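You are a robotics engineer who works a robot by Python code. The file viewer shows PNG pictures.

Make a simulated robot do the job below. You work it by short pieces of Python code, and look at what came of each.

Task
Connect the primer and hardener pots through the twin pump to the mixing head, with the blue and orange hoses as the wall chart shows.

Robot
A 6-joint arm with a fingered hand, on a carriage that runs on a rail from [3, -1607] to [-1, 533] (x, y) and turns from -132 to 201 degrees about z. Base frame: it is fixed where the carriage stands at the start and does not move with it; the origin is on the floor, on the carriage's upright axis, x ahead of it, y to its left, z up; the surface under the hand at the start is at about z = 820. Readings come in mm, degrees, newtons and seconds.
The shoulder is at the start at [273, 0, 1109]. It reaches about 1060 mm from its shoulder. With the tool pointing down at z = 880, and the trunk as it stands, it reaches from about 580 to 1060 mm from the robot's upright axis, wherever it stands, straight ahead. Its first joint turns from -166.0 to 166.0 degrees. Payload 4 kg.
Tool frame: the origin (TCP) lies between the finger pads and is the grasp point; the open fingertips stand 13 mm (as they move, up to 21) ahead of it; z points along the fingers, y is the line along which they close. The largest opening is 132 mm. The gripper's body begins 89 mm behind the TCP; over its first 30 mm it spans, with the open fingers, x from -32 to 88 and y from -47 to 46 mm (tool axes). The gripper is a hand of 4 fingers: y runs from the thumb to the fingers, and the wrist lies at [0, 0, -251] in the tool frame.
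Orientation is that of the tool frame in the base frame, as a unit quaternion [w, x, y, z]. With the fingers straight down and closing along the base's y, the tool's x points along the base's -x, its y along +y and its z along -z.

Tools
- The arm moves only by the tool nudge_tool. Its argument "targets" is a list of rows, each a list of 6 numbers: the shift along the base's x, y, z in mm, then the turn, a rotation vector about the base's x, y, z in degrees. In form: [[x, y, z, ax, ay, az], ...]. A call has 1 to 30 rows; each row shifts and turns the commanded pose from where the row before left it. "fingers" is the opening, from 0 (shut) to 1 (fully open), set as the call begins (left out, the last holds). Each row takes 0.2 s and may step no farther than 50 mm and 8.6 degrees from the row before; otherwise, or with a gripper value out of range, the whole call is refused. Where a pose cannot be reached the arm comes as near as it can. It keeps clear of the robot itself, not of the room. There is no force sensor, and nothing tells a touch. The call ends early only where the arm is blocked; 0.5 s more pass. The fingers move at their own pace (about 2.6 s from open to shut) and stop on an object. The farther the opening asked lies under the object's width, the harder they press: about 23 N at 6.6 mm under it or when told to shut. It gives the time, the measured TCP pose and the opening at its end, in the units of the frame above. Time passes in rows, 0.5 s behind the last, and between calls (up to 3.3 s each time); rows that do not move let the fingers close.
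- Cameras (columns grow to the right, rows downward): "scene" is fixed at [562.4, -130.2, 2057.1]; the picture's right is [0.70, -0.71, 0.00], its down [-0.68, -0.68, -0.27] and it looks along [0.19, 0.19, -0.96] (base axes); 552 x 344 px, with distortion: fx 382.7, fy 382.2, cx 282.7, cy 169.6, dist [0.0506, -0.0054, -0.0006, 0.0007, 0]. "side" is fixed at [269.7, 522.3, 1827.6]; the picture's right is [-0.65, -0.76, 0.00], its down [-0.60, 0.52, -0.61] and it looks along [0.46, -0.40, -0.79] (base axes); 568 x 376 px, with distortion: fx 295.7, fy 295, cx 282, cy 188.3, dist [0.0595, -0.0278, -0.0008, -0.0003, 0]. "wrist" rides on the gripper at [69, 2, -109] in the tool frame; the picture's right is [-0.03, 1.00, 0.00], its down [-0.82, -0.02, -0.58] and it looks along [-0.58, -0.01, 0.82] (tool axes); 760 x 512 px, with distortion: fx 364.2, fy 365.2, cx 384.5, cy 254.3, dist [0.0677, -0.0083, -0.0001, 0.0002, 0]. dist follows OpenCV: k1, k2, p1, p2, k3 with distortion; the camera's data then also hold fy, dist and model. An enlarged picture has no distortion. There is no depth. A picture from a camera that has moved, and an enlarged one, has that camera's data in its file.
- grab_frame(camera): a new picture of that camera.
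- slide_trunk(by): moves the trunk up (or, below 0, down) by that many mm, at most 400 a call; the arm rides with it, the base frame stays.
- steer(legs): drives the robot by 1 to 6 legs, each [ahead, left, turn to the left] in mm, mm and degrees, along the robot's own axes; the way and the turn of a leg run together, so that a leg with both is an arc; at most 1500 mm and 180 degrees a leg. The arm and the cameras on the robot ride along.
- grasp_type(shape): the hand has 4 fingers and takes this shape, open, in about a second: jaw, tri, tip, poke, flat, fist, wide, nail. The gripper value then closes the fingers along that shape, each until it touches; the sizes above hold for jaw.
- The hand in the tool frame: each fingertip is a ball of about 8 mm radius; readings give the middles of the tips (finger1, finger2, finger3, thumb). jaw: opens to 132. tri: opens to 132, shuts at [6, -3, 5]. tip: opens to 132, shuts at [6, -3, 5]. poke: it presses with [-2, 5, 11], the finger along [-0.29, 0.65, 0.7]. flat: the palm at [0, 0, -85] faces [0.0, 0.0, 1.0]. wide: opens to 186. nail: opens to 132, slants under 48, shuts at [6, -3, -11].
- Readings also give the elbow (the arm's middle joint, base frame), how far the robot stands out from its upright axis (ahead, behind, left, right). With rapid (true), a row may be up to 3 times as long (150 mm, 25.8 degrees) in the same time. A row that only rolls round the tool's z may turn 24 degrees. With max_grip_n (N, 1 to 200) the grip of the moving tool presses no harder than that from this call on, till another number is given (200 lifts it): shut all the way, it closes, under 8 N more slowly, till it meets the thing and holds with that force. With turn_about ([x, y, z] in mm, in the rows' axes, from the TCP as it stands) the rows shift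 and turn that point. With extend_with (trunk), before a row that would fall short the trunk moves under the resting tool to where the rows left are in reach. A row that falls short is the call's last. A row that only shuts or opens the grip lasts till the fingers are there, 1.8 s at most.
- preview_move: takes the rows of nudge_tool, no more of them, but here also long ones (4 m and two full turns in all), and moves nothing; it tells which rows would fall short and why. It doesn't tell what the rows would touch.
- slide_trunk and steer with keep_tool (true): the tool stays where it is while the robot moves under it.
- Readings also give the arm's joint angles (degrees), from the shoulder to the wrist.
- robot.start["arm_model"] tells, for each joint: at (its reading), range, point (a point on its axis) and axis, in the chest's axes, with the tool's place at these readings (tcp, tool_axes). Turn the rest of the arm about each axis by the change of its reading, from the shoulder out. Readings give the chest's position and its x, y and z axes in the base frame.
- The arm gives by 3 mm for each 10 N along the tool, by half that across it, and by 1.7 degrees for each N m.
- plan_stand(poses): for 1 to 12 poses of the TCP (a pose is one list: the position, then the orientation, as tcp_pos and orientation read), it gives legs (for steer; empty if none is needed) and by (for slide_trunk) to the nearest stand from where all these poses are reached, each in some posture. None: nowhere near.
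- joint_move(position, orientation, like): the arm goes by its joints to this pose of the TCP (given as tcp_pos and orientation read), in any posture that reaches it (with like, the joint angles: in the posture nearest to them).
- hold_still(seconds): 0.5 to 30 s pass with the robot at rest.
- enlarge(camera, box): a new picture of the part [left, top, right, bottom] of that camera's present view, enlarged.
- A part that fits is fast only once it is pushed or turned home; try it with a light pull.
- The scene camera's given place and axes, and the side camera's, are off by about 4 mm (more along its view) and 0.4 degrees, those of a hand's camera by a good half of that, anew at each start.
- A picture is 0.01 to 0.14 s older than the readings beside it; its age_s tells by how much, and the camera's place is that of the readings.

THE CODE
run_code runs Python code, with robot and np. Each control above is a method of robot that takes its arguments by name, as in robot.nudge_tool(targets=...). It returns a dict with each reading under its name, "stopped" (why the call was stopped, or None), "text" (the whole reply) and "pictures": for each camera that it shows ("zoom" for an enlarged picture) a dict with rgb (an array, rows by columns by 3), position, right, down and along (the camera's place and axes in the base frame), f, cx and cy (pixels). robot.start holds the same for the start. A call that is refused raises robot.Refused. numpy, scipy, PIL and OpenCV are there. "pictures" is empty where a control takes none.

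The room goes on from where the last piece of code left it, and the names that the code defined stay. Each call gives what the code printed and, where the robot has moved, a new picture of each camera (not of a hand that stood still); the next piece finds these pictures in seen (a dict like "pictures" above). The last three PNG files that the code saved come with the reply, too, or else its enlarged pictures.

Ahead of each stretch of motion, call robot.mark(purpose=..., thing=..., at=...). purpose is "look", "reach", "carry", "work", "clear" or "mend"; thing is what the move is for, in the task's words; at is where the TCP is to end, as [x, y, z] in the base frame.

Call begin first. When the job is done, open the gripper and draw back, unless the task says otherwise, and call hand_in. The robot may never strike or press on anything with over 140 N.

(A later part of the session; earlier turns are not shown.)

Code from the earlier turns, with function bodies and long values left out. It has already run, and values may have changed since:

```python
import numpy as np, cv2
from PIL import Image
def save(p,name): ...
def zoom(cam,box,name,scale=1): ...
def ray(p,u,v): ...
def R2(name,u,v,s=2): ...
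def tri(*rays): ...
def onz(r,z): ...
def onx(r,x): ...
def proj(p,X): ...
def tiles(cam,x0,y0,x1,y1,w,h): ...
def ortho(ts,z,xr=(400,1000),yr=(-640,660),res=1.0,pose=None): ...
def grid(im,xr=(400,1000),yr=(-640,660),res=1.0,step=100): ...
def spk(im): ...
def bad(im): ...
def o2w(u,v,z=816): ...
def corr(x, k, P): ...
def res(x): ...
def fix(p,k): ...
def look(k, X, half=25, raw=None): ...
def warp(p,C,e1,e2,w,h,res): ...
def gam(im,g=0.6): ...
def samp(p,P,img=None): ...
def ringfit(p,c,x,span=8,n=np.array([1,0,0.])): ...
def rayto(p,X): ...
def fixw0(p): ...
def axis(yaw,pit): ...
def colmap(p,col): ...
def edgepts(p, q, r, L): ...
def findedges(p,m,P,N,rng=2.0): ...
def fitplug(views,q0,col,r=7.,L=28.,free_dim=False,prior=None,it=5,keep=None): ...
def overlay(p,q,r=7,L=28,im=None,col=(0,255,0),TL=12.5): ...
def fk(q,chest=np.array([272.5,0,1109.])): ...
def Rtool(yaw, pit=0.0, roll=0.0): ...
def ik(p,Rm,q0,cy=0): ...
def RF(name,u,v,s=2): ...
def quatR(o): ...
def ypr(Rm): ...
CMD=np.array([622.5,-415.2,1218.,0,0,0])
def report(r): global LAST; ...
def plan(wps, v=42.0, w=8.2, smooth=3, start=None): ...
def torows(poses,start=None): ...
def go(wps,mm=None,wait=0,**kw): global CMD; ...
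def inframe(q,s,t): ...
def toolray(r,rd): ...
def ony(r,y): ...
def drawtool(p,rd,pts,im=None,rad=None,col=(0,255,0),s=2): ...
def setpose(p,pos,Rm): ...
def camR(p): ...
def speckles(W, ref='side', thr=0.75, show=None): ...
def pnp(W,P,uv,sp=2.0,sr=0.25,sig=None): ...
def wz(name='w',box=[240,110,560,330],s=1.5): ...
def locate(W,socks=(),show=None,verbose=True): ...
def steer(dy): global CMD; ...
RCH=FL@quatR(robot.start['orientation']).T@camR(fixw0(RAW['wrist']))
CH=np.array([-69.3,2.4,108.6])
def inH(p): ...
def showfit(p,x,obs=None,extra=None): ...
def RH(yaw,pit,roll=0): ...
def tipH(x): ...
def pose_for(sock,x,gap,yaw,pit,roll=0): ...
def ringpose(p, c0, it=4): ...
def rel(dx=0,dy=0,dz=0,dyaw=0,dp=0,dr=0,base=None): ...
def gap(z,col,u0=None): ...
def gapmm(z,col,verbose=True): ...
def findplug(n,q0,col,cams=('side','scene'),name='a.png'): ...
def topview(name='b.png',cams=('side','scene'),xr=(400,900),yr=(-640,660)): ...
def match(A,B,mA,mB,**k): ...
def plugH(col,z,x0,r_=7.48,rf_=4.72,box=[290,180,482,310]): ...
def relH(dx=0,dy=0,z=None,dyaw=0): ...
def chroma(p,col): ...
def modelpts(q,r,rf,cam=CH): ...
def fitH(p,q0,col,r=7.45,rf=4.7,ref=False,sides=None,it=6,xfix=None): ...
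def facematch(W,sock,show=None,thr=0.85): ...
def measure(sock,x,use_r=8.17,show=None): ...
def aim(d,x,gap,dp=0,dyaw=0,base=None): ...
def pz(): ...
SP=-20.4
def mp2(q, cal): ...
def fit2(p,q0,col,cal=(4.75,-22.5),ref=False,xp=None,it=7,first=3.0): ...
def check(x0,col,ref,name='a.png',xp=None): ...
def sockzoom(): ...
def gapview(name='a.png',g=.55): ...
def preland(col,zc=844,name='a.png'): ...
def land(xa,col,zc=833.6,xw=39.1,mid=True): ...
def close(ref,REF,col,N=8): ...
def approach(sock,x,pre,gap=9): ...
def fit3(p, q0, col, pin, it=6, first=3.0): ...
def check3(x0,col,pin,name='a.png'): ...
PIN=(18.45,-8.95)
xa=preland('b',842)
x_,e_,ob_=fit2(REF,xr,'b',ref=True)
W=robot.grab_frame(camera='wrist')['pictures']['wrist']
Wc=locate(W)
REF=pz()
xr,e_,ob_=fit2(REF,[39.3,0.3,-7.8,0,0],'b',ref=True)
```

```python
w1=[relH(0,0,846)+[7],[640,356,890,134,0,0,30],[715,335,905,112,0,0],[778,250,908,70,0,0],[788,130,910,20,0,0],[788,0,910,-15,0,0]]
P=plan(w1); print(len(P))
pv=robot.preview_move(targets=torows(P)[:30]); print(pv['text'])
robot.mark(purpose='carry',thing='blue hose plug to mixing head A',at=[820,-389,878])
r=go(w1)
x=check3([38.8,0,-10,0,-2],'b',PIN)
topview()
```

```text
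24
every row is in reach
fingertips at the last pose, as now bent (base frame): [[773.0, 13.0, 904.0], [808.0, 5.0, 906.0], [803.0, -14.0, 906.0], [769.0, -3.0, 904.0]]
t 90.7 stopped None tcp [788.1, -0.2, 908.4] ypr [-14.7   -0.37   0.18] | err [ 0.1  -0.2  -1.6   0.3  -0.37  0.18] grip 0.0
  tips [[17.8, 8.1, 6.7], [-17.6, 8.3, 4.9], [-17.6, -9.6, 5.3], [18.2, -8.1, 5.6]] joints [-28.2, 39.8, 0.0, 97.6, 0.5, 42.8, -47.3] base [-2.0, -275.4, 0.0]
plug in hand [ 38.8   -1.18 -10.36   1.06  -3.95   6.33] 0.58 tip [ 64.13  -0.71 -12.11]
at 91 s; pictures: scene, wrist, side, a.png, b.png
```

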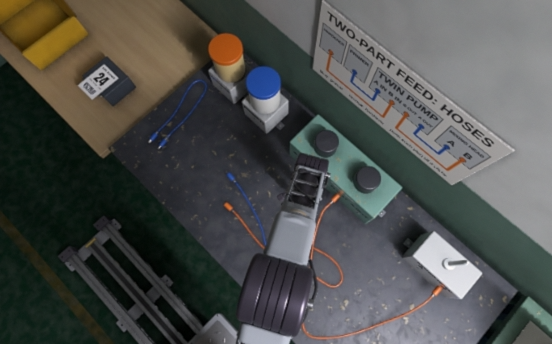

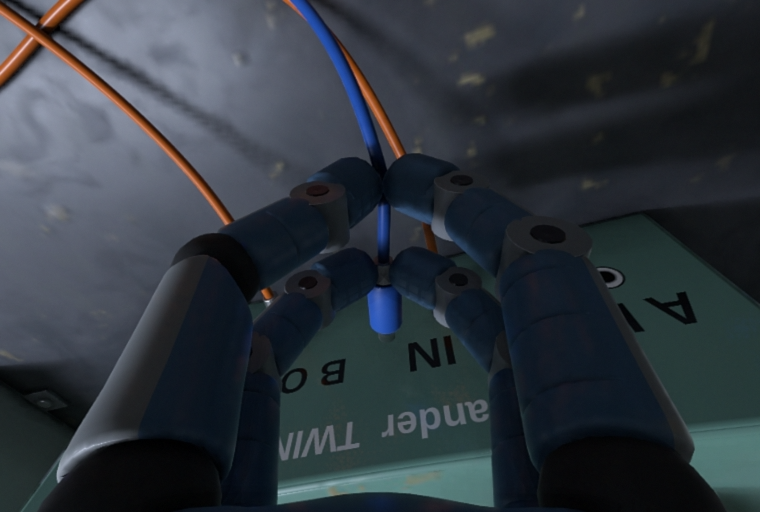

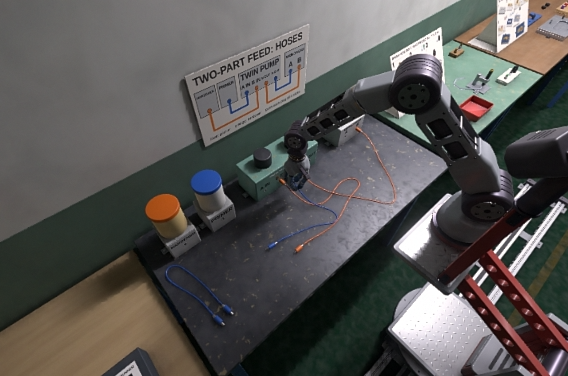

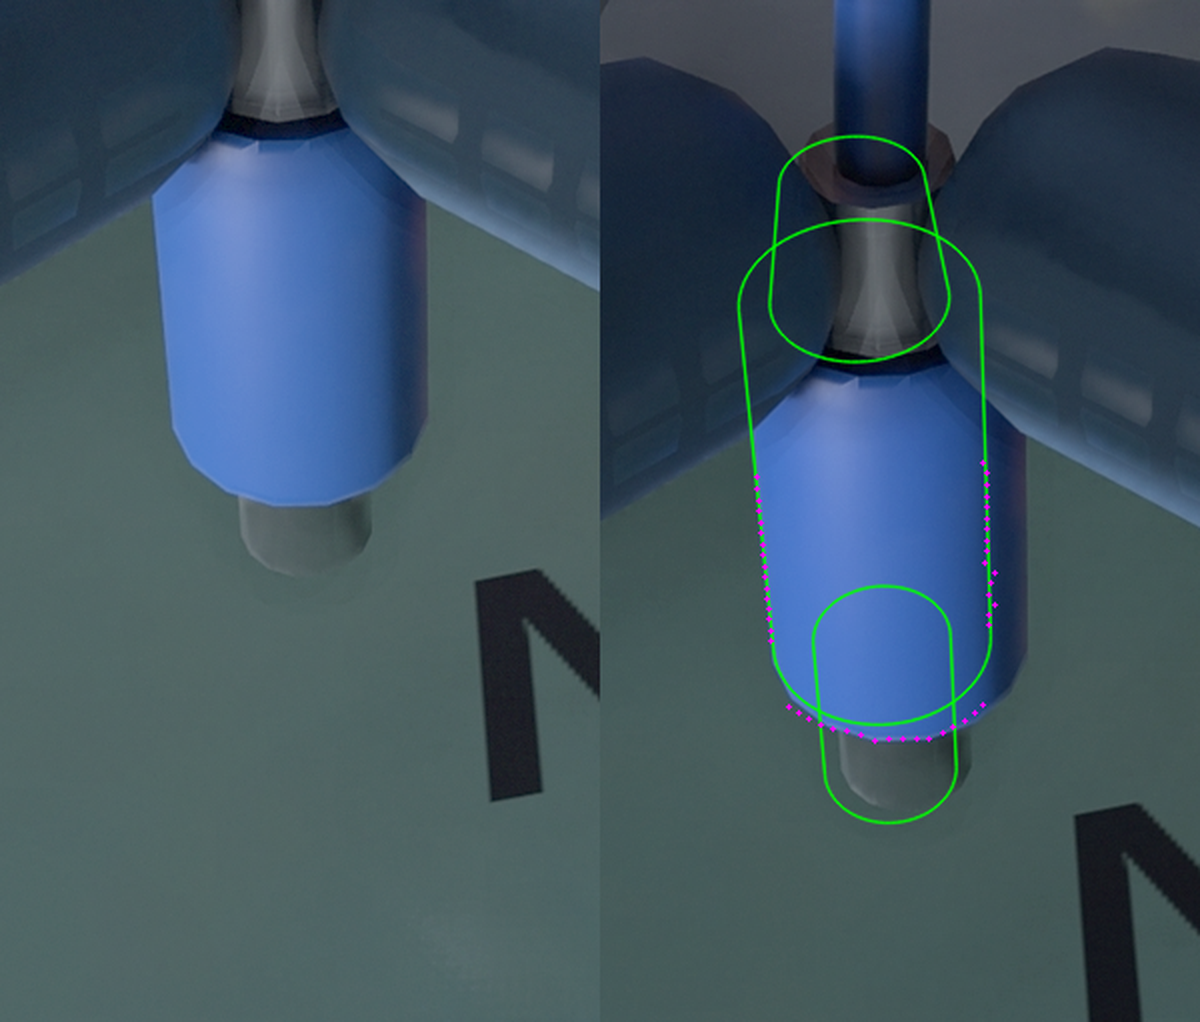

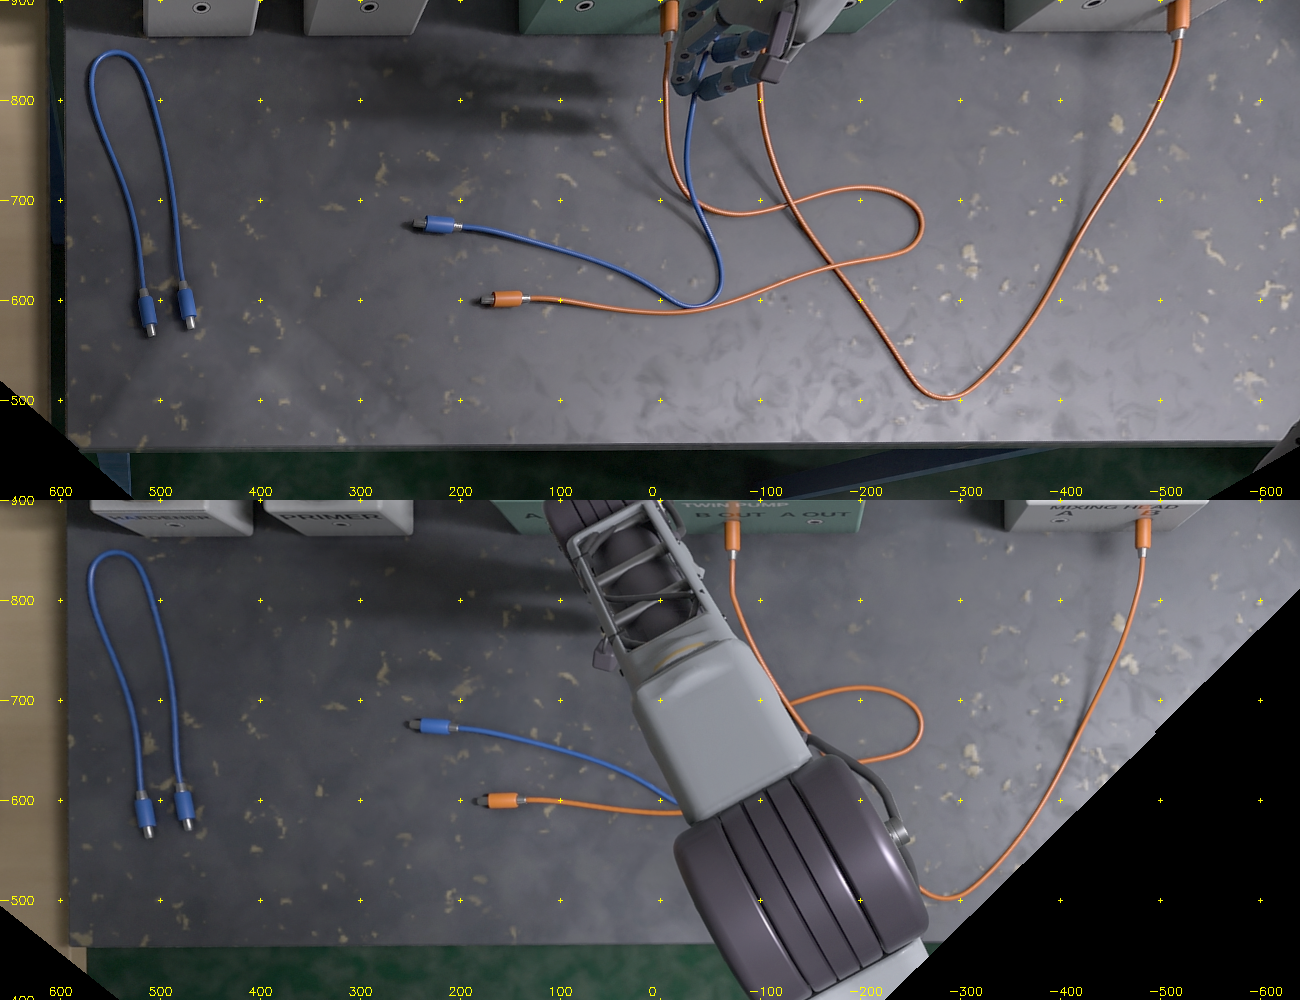

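```python
p=pz(); im=p['rgb'].astype(float); print(im.shape)
print(im[370,300:470:6].astype(int))
```

```text
(511, 760, 3)
[[ 43  62  60]
 [ 43  61  60]
 [ 42  61  59]
 [ 40  59  58]
 [ 40  59  58]
 [ 40  58  57]
 [ 39  57  56]
 [ 38  56  55]
 [ 38  55  55]
 [ 46  57  60]
 [ 43  55  62]
 [ 46  65 101]
 [ 52  71 111]
 [ 41  61  98]
 [ 34  52  83]
 [ 26  43  70]
 [ 21  34  44]
 [ 19  28  28]
 [ 17  24  24]
 [ 26  40  40]
 [ 36  54  53]
 [ 36  53  53]
 [ 38  56  55]
 [ 40  59  57]
 [ 39  57  56]
 [ 40  57  57]
 [ 41  58  56]
 [ 40  57  56]
 [ 42  59  59]]
at 91 s; pictures: 462_zoom.png
```

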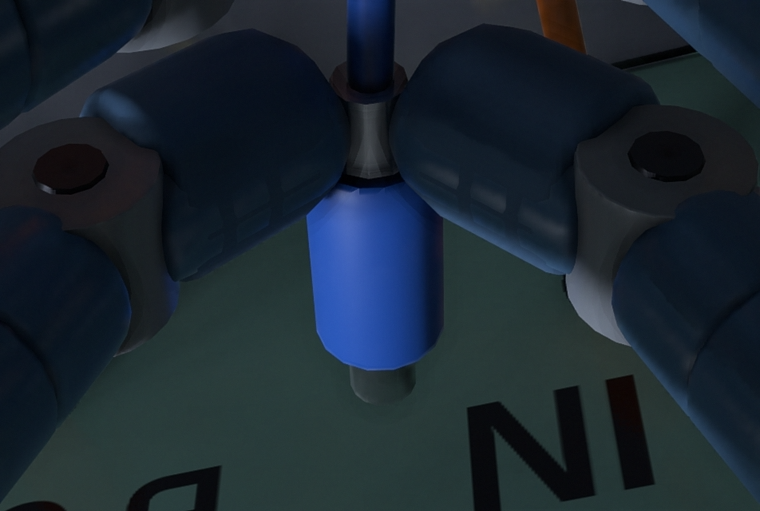

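```python
def chroma(p,col):
    f=cv2.GaussianBlur(p['rgb'].astype(np.float32),(0,0),0.8)
    if col=='o': return f[...,0]-f[...,2]
    return 100*np.clip((f[...,2]-f[...,1])/(f[...,1]+6),-0.05,0.35)
print(p['rgb'][300,300:325:2].astype(int).tolist()); print(p['rgb'][300,425:455:2].astype(int).tolist())
x=check3([38.8,0,-10,0,-2],'b',PIN)
```

```text
[[37, 56, 56], [37, 56, 55], [38, 56, 55], [38, 56, 55], [37, 55, 54], [38, 55, 55], [31, 52, 65], [53, 86, 153], [43, 84, 174], [41, 84, 176], [41, 85, 179], [43, 87, 181], [43, 87, 182]]
[[10, 27, 62], [8, 23, 52], [9, 22, 47], [7, 19, 43], [7, 20, 42], [8, 20, 42], [12, 22, 42], [18, 25, 44], [23, 28, 44], [28, 38, 46], [38, 55, 56], [37, 56, 55], [38, 56, 56], [37, 55, 54], [37, 54, 54]]
plug in hand [ 38.81  -0.15 -10.16   0.62  -3.39   7.5 ] 0.15 tip [ 64.17   0.12 -11.66]
at 91 s; pictures: a.png
```

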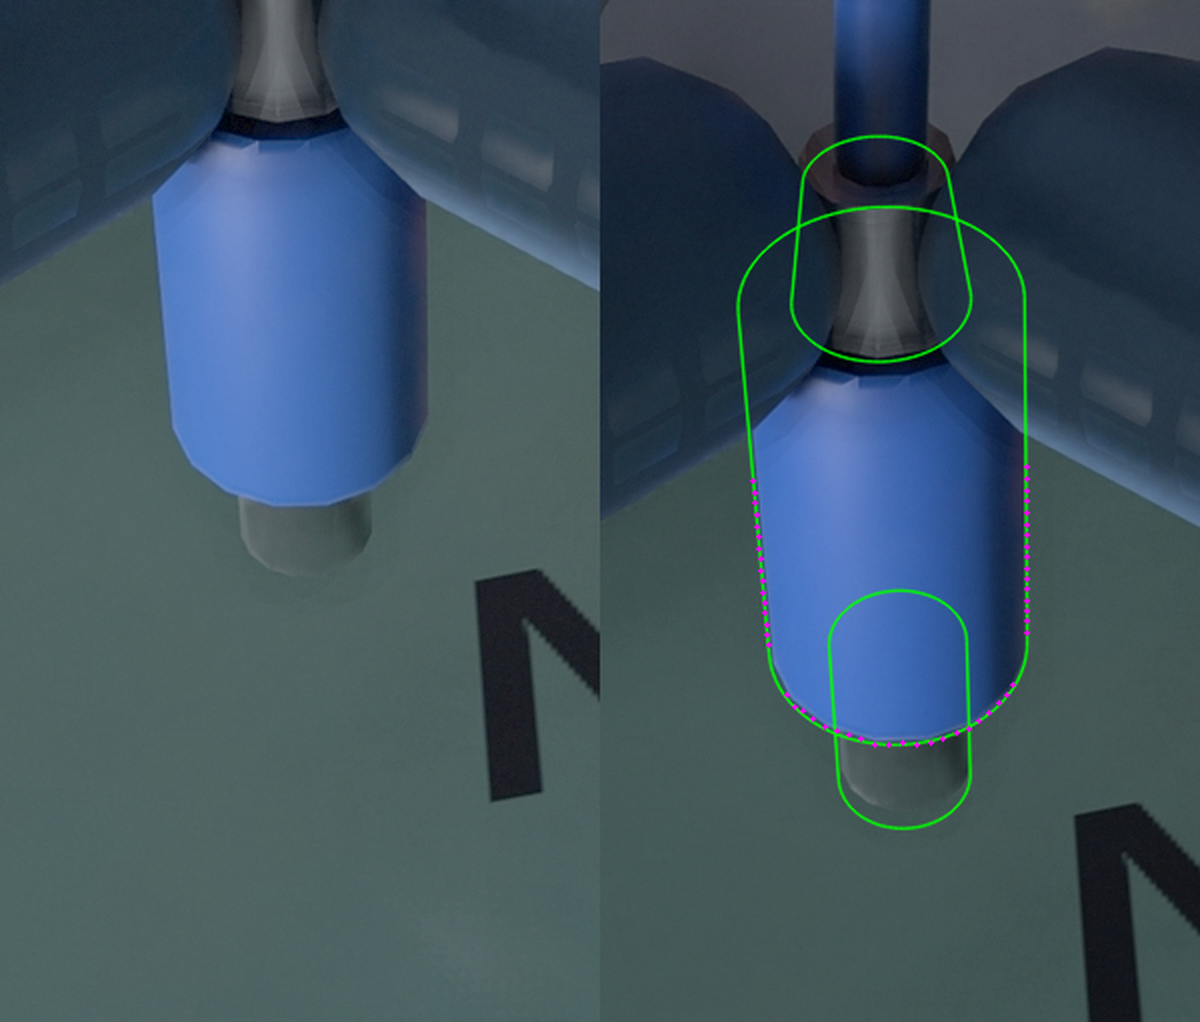

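```python
def chroma(p,col):
    f=cv2.GaussianBlur(p['rgb'].astype(np.float32),(0,0),0.8)
    if col=='o': return f[...,0]-f[...,2]
    return 100*np.clip((f[...,2]-f[...,1])/(f[...,1]+6),-0.05,0.65)
x=check3([38.8,0,-10,0,-2],'b',PIN)
OFF=np.array([0,0,0.3])
r=approach('HA',x,[[782,-190,908,-22,1,0],[764,-385,888,-8,3,0]])
x=check3(x,'b',PIN)
d,zc=measure('HA',x,use_r=8.18)
topview()
```

```text
plug in hand [ 38.81  -0.16 -10.23   0.72  -3.6    7.44] 0.15 tip [ 64.16   0.16 -11.83]
[ 793.99 -388.66  876.68   -0.42    4.1     0.  ]
t 94.0 stopped None tcp [794.8, -389.0, 876.5] ypr [-0.24  4.01  0.35] | err [ 0.81 -0.34 -0.18  0.18 -0.09  0.35] grip 0.0
  tips [[17.8, 8.1, 6.7], [-17.6, 8.3, 4.9], [-17.6, -9.6, 5.3], [18.2, -8.1, 5.6]] joints [12.5, 36.5, 0.0, 111.8, 2.5, 27.8, -104.4] base [-2.0, -275.4, 0.0]
plug in hand [ 38.8   -0.03 -10.3    0.78  -3.78   7.42] 0.15 tip [ 64.15   0.31 -11.97]
n [7, 7, 8, 12, 1] dx [-0.73  1.93 -0.89 -0.12 -0.02  0.15] sd [0.44 0.17 0.31 0.04 0.16 0.05] res 0.48 ring r 8.178 61 [0.   0.19 0.22]
map  tcp [ 794.58 -387.27  875.81] cmd-tcp [-0.6  -1.38  0.87] tip-socket [-8.38  1.67 -0.8 ] plug yaw 0.3 pitch 0.4
ring tcp [ 794.54 -387.27  875.84] cmd-tcp [-0.56 -1.38  0.84] tip-socket [-8.42  1.67 -0.77] plug yaw 0.3 pitch 0.4
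at 94 s; pictures: scene, wrist, side, a.png, b.png
```

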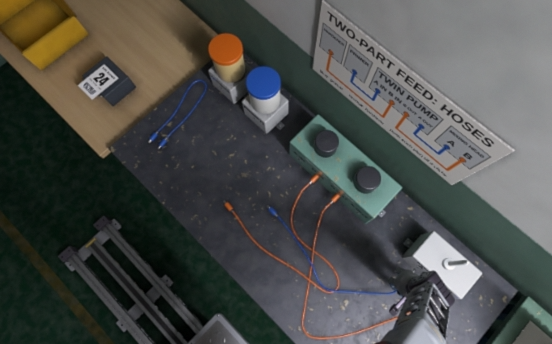

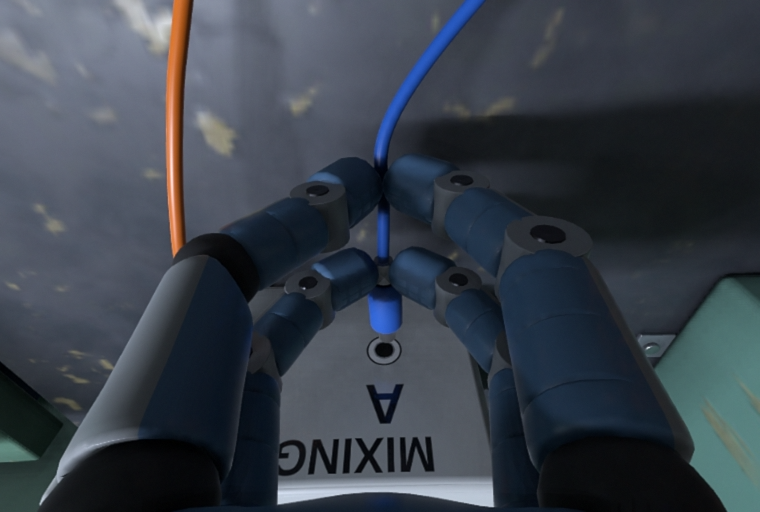

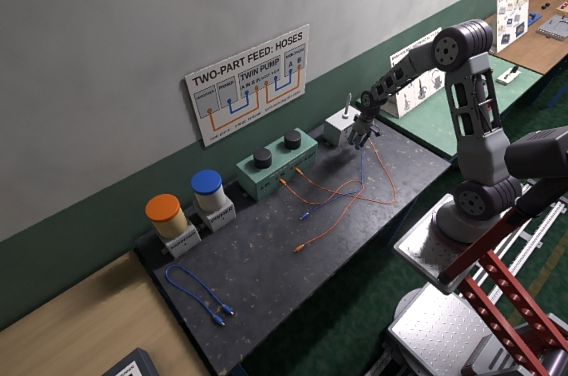

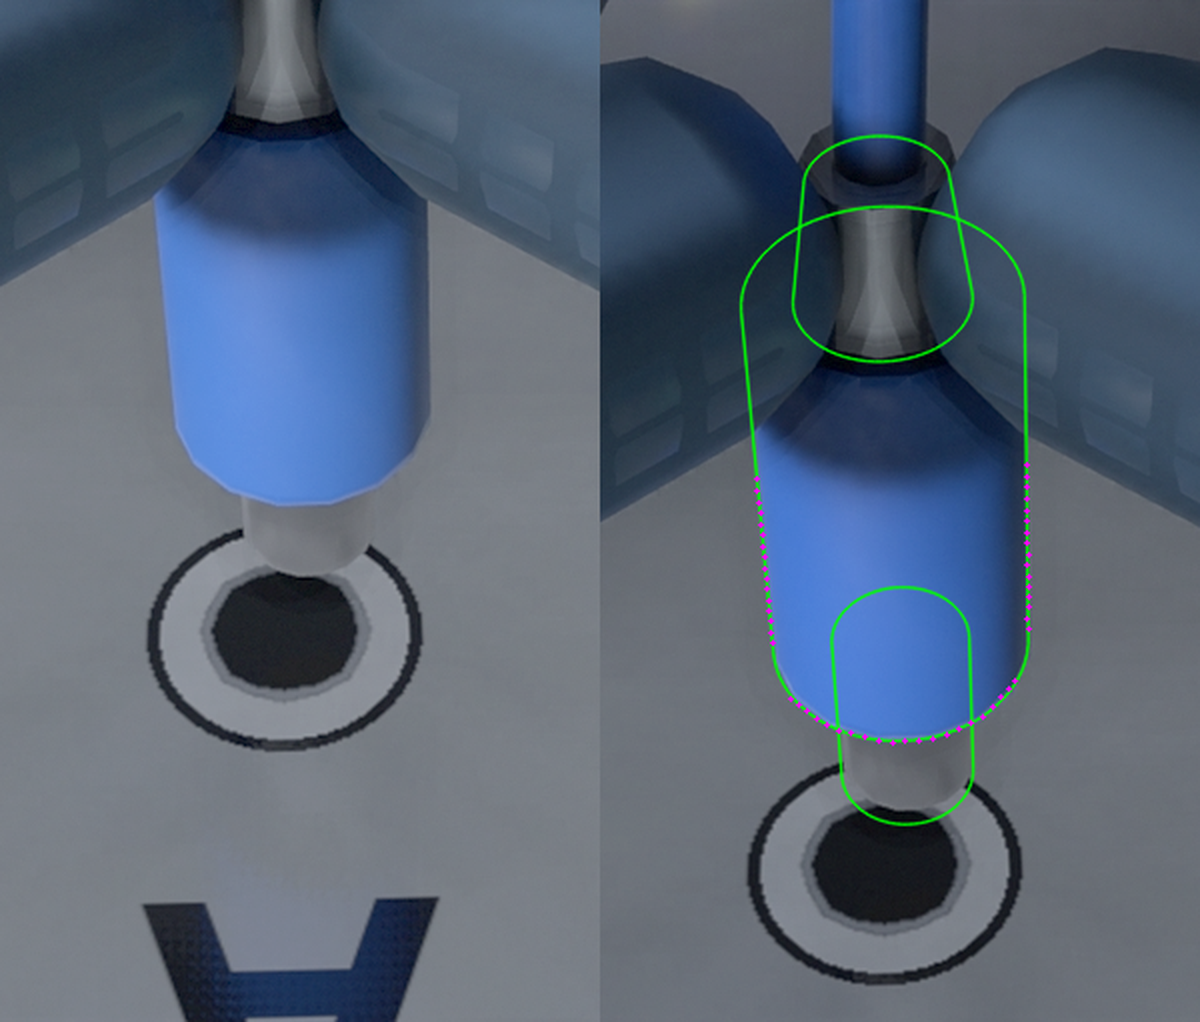

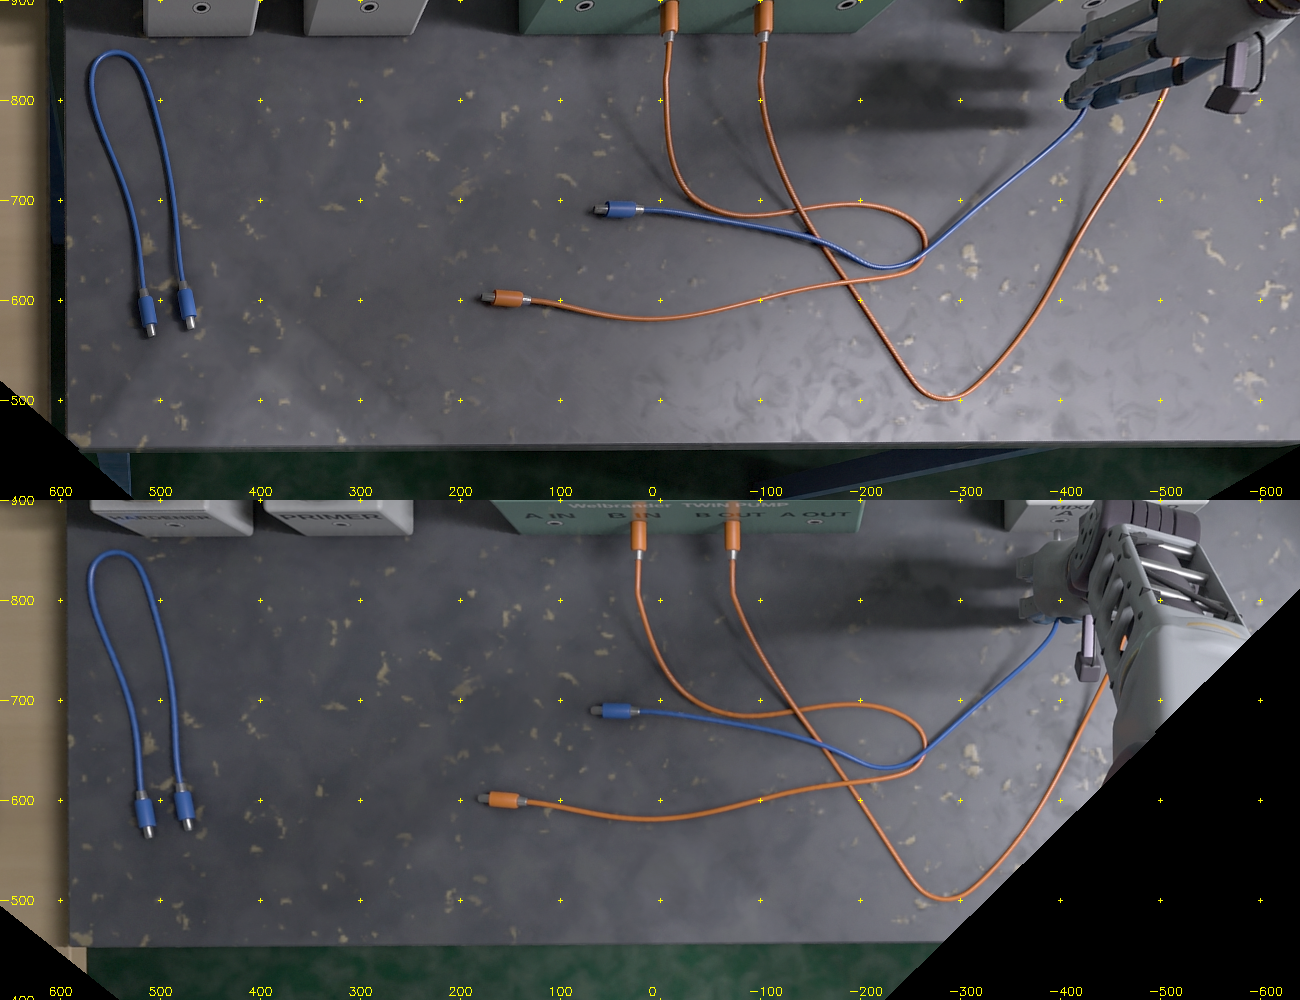

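```python
robot.mark(purpose='work',thing='blue hose plug into mixing head A',at=[819,-390,878])
r=go([aim(d,x,4)+[5],aim(d,x,-4)+[4]],smooth=2)
x=check3(x,'b',PIN)
d,zc=measure('HA',x,use_r=8.18)
```

```text
t 95.3 stopped None tcp [806.1, -390.0, 877.6] ypr [-0.36  3.9   0.36] | err [-0.27  0.26  0.12  0.07 -0.21  0.36] grip 0.0
  tips [[17.8, 8.1, 6.7], [-17.6, 8.3, 4.9], [-17.6, -9.6, 5.3], [18.2, -8.1, 5.6]] joints [12.4, 37.5, 0.0, 109.6, 2.3, 29.2, -104.0] base [-2.0, -275.4, 0.0]
plug in hand [ 38.82  -0.33 -10.09   0.19  -3.2    7.45] 0.18 tip [ 64.18  -0.24 -11.51]
n [4, 4, 4, 11, 1] dx [-0.39  1.83 -1.28 -0.16 -0.21  0.19] sd [0.61 0.19 0.39 0.06 0.22 0.05] res 0.32 ring r 8.192 49 [0.   0.19 0.17]
map  tcp [ 805.79 -388.31  875.98] cmd-tcp [ 0.59 -1.95  1.5 ] tip-socket [ 2.81  0.   -0.13] plug yaw -0.3 pitch 1.0
ring tcp [ 805.99 -388.32  875.82] cmd-tcp [ 0.38 -1.94  1.66] tip-socket [ 3.02 -0.   -0.29] plug yaw -0.3 pitch 1.0
at 95 s; pictures: scene, wrist, side, a.png
```

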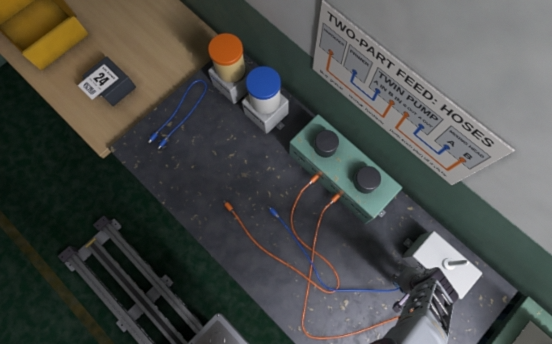

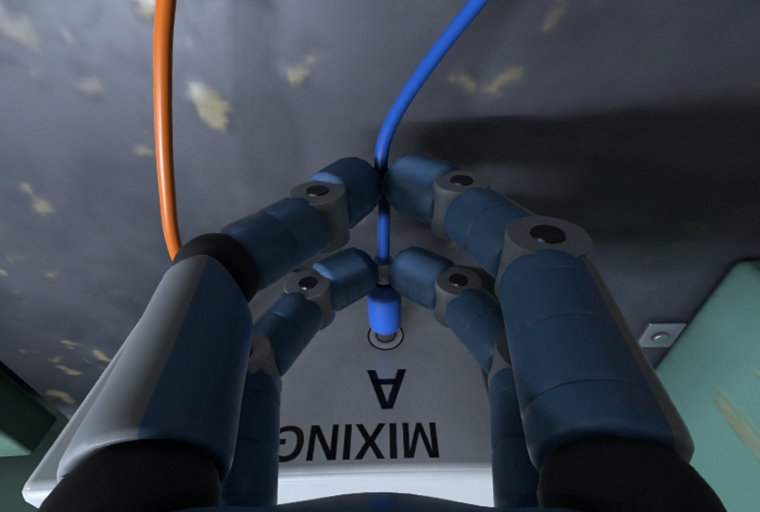

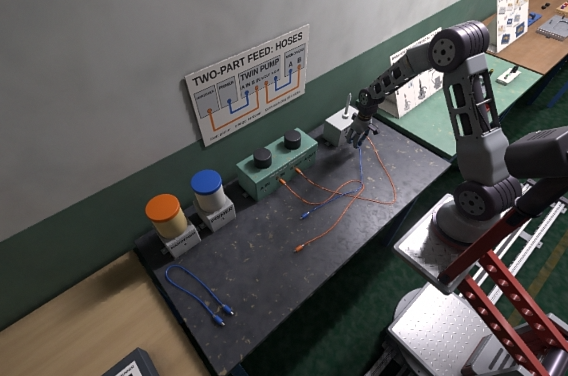

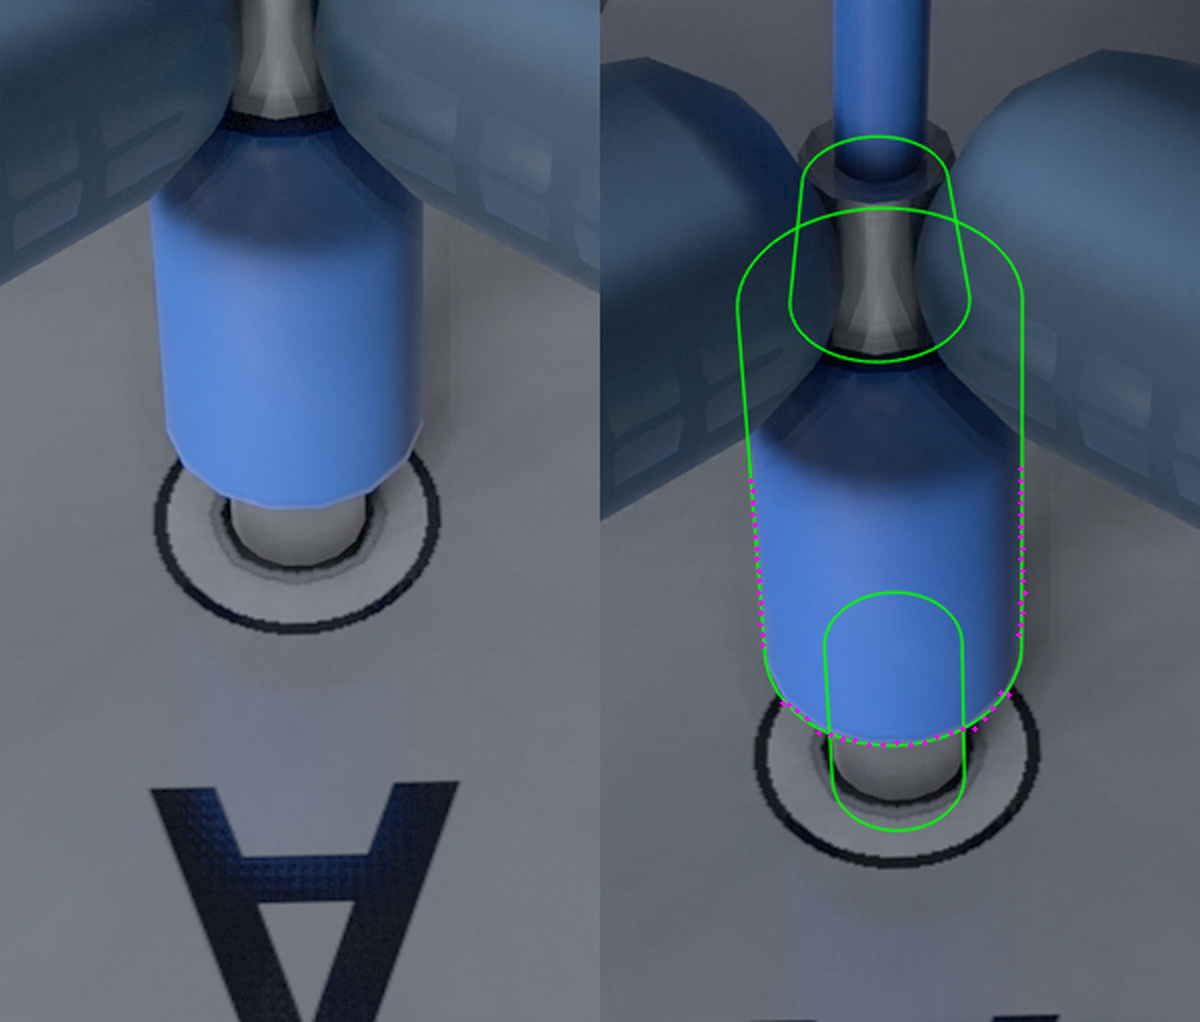

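```python
r=go([rel(3,-0.3,0.3)+[3],rel(13,-0.4,0.6)+[4]],smooth=2)
z=gapview()
x2=check3(x,'b',PIN,name='b.png'); d2,zc=measure('HA',x2,use_r=0)
```

```text
t 96.6 stopped None tcp [815.0, -389.7, 875.6] ypr [-0.24  3.55  0.35] | err [-4.37  0.89 -2.48  0.18 -0.55  0.35] grip 0.0
  tips [[17.8, 8.1, 6.7], [-17.6, 8.3, 4.9], [-17.6, -9.6, 5.3], [17.9, -7.1, 6.1]] joints [12.1, 38.4, 0.0, 107.6, 2.2, 30.6, -103.7] base [-2.0, -275.4, 0.0]
plug in hand [38.85 -0.14 -9.36 -0.14 -1.17  7.48] 0.48 tip [64.24 -0.2  -9.88]
n [1, 1, 1, 11, 1] dx [-1.16  1.49 -0.28 -0.19  0.15 -0.02] sd [0.66 0.42 0.47 0.08 0.25 0.14] res 0.22 ring r 8.176 43 [0.   0.2  0.15]
map  tcp [ 815.24 -388.26  876.99] cmd-tcp [ 4.13 -2.34  1.08] tip-socket [12.15 -0.03  1.85] plug yaw -0.7 pitch 2.4
at 97 s; pictures: scene, wrist, side, a.png, b.png
```

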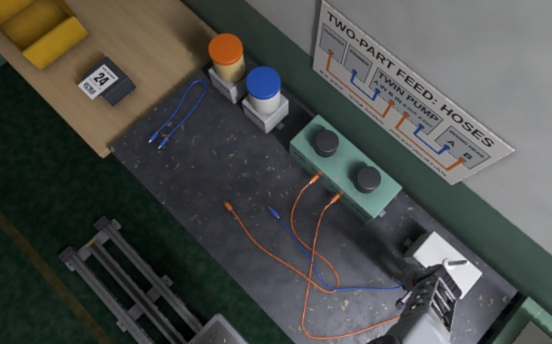

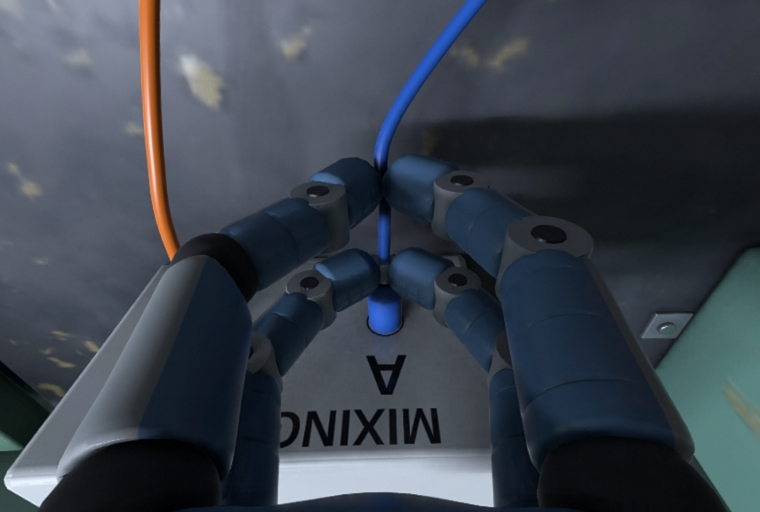

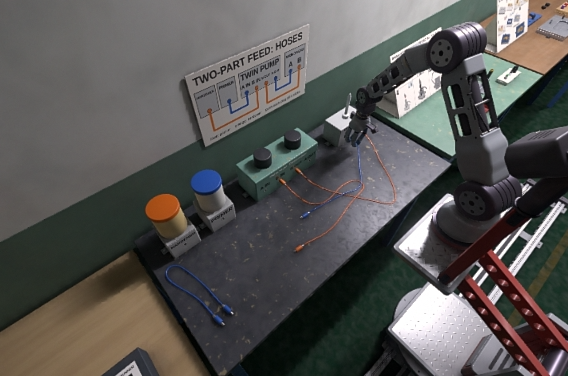

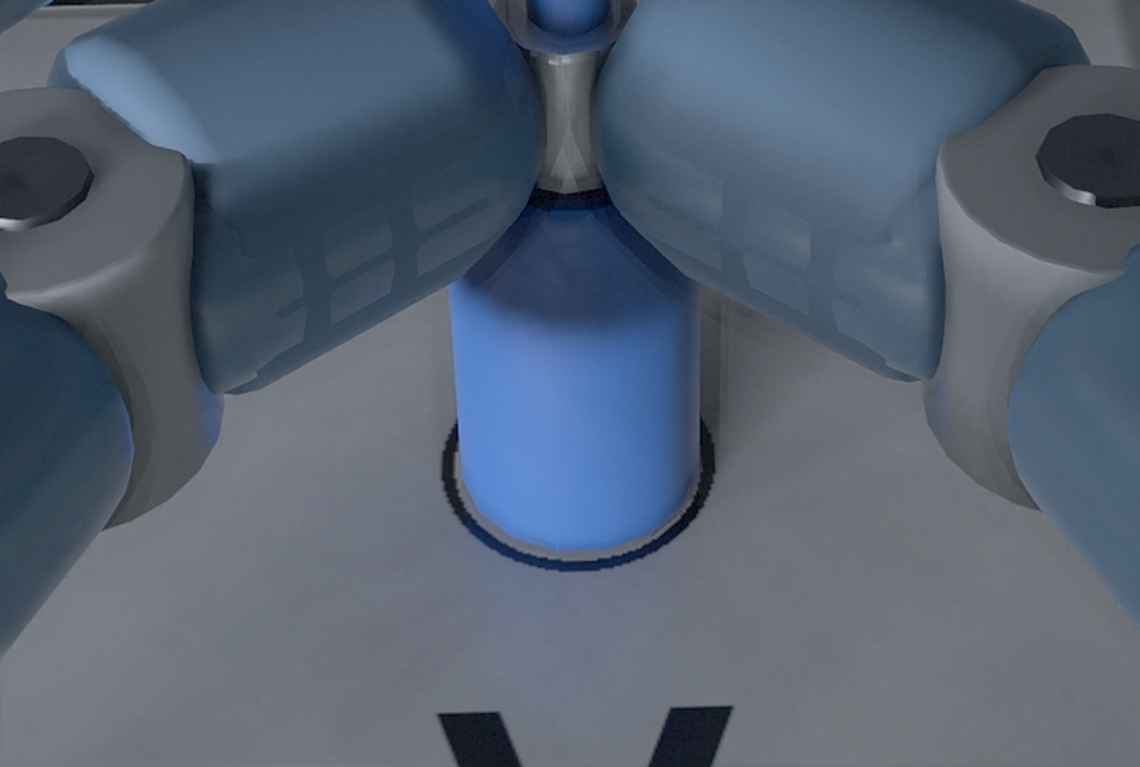

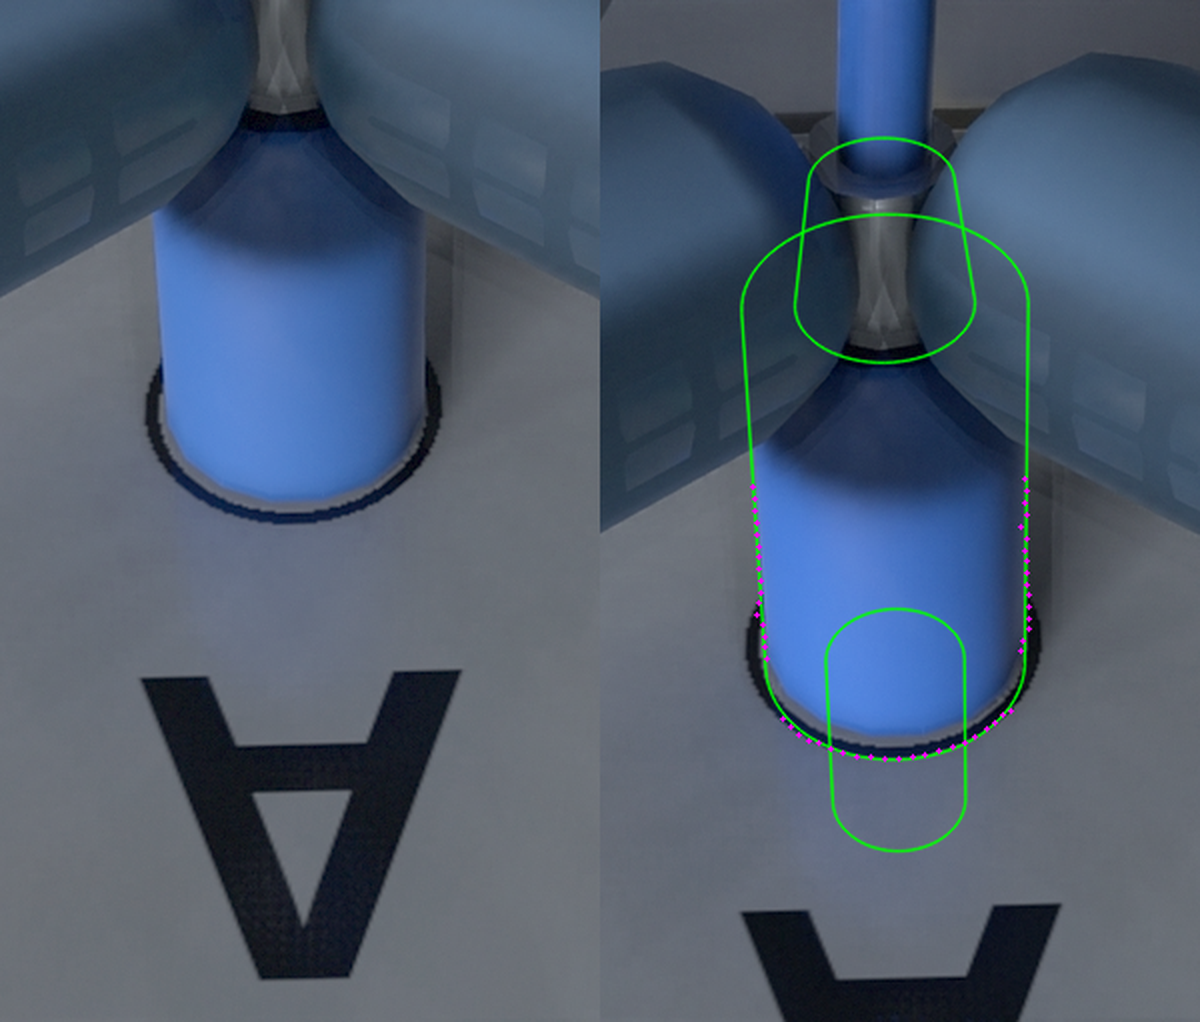

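```python
r=go([rel(-6.3,0,-0.6)+[3.5]],smooth=1)
z=gapview()
d2,zc=measure('HA',x,use_r=0)
q=findplug('B2b',[690,40,825.5,88,0],'b',name='b.png')
```

```text
t 97.5 stopped None tcp [814.3, -389.3, 876.4] ypr [-0.13  4.13  0.35] | err [ 1.23  1.33 -1.08  0.3   0.02  0.35] grip 0.0
  tips [[17.8, 8.1, 6.7], [-17.6, 8.3, 4.9], [-17.6, -9.6, 5.3], [17.9, -7.1, 6.1]] joints [12.2, 38.1, 0.0, 108.2, 2.3, 29.8, -103.9] base [-1.9, -275.4, 0.0]
n [2, 3, 3, 11, 1] dx [-0.59  2.06 -1.14 -0.27  0.12  0.07] sd [0.61 0.24 0.36 0.06 0.22 0.08] res 0.25 ring r 8.186 44 [0.   0.15 0.16]
map  tcp [ 814.28 -388.53  876.85] cmd-tcp [-1.2  -2.1   0.62] tip-socket [11.29 -0.29  0.69] plug yaw -0.3 pitch 1.0
B2b [689.56  37.43 825.8   87.41   1.43] 0.06
at 97 s; pictures: scene, wrist, side, a.png, b.png
```

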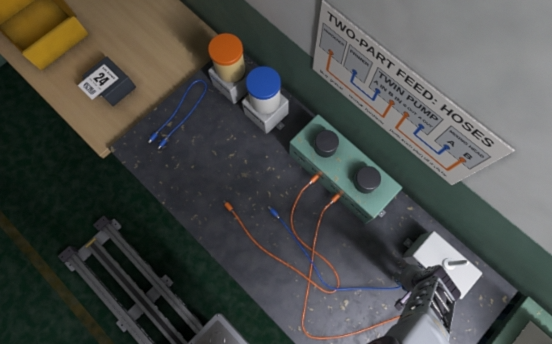

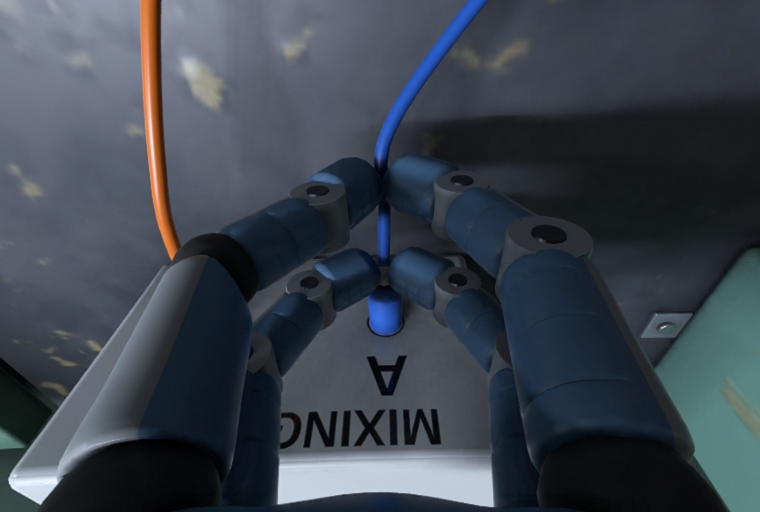

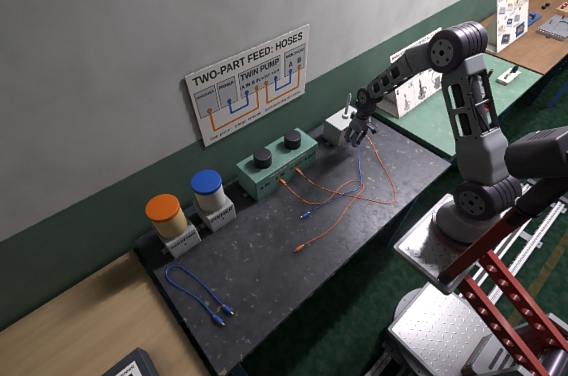

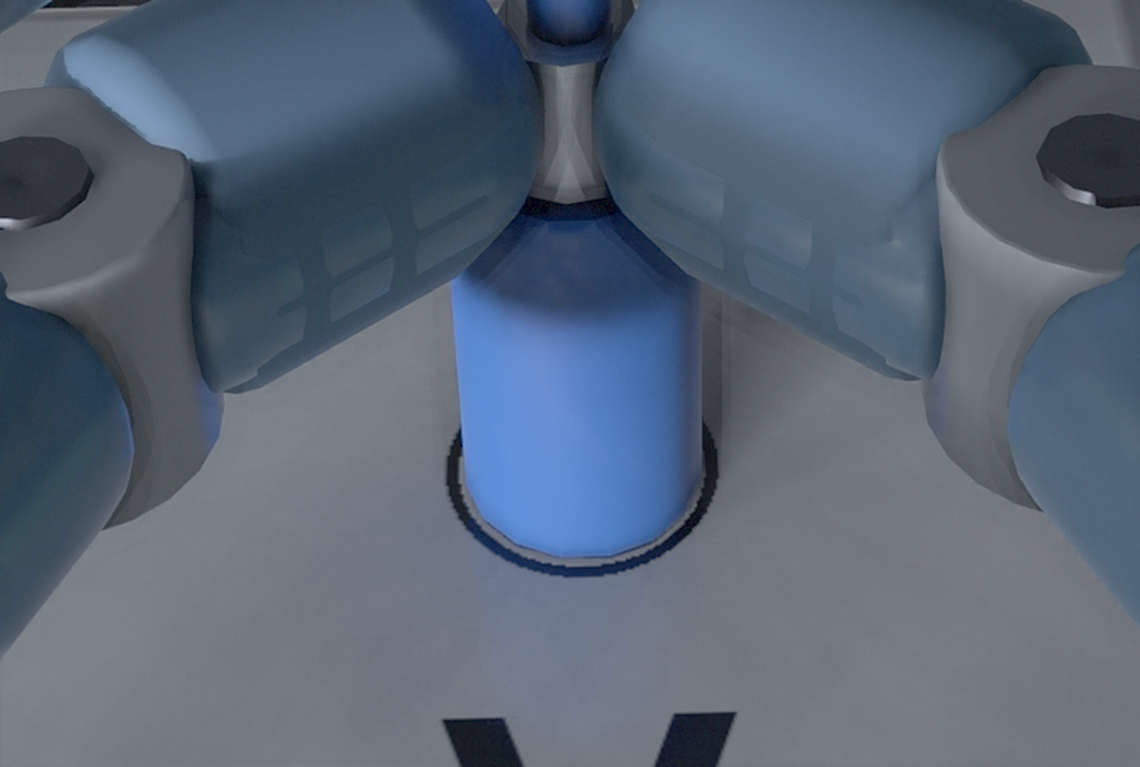

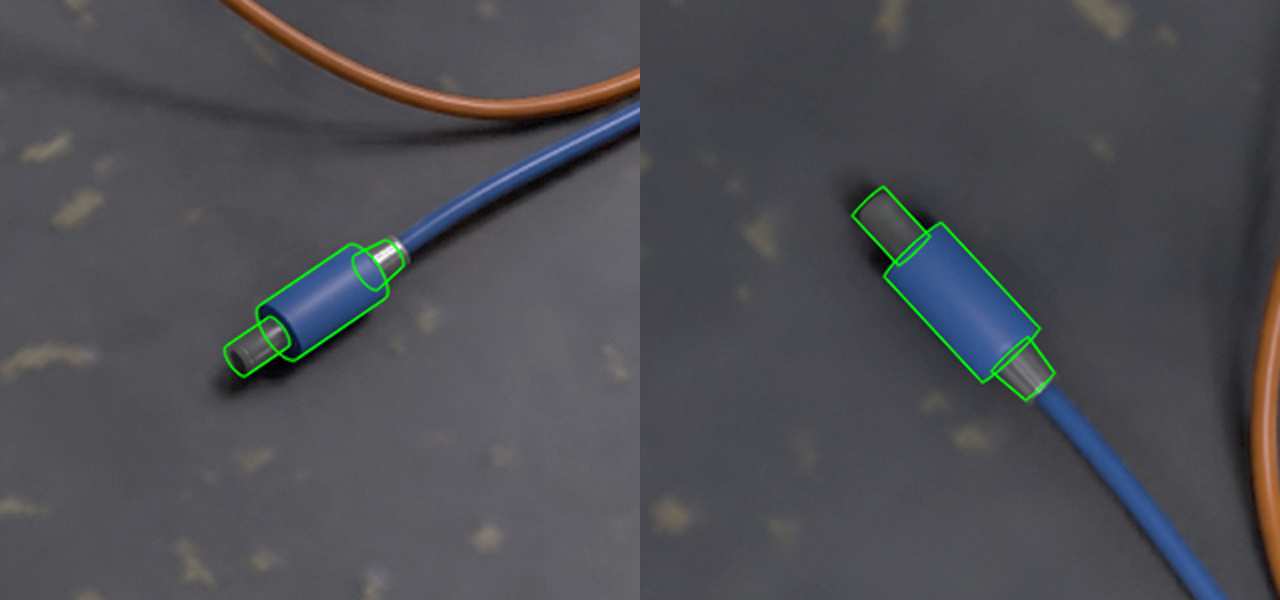

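```python
va=look('side',np.array([700,-20,828.]),26); vb=look('scene',np.array([700,-20,828.]),30)
def hosepts(p,col):
    f=p['rgb'].astype(float)
    m=((f[...,0]-f[...,2])>45) if col=='o' else ((f[...,2]-f[...,0])>40)
    return m
from scipy import ndimage as ndi
for col in 'ob':
    da=ndi.distance_transform_edt(hosepts(va,col)); db=ndi.distance_transform_edt(hosepts(vb,col))
    da=ndi.gaussian_filter(da,2); db=ndi.gaussian_filter(db,2)
    for y in range(10,-71,-10):
        X,Z=np.meshgrid(np.arange(660,780,0.5),np.arange(820,865,0.5)); Pq=np.stack([X.ravel(),np.full(X.size,y),Z.ravel()],1)
        ua=proj(va,Pq); ub=proj(vb,Pq)
        s=ndi.map_coordinates(da,[ua[:,1],ua[:,0]],order=1)*ndi.map_coordinates(db,[ub[:,1],ub[:,0]],order=1)
        k=s.argmax(); print(col,Pq[k],round(s[k],1))
Image.fromarray(np.vstack([va['rgb'][:,:552],vb['rgb'][:,:552]])).save('a.png')
```

```text
o [758.   10.  851.5] 0.2
o [741.5   0.  841. ] 19.0
o [724.  -10.  833.5] 18.3
o [711.5 -20.  828.5] 19.6
o [703. -30. 825.] 20.2
o [696.5 -40.  824. ] 19.1
o [691.5 -50.  824. ] 19.6
o [688.5 -60.  822.5] 21.1
o [686. -70. 823.] 20.9
b [688.  10. 828.] 20.9
b [687.5   0.  827.5] 21.1
b [686.5 -10.  827.5] 21.1
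b [685.  -20.  827.5] 21.0
b [683.5 -30.  827. ] 21.8
b [682. -40. 826.] 20.9
b [680.5 -50.  825.5] 20.2
b [678.5 -60.  825.5] 21.7
b [677. -70. 825.] 20.6
at 97 s; pictures: a.png
```

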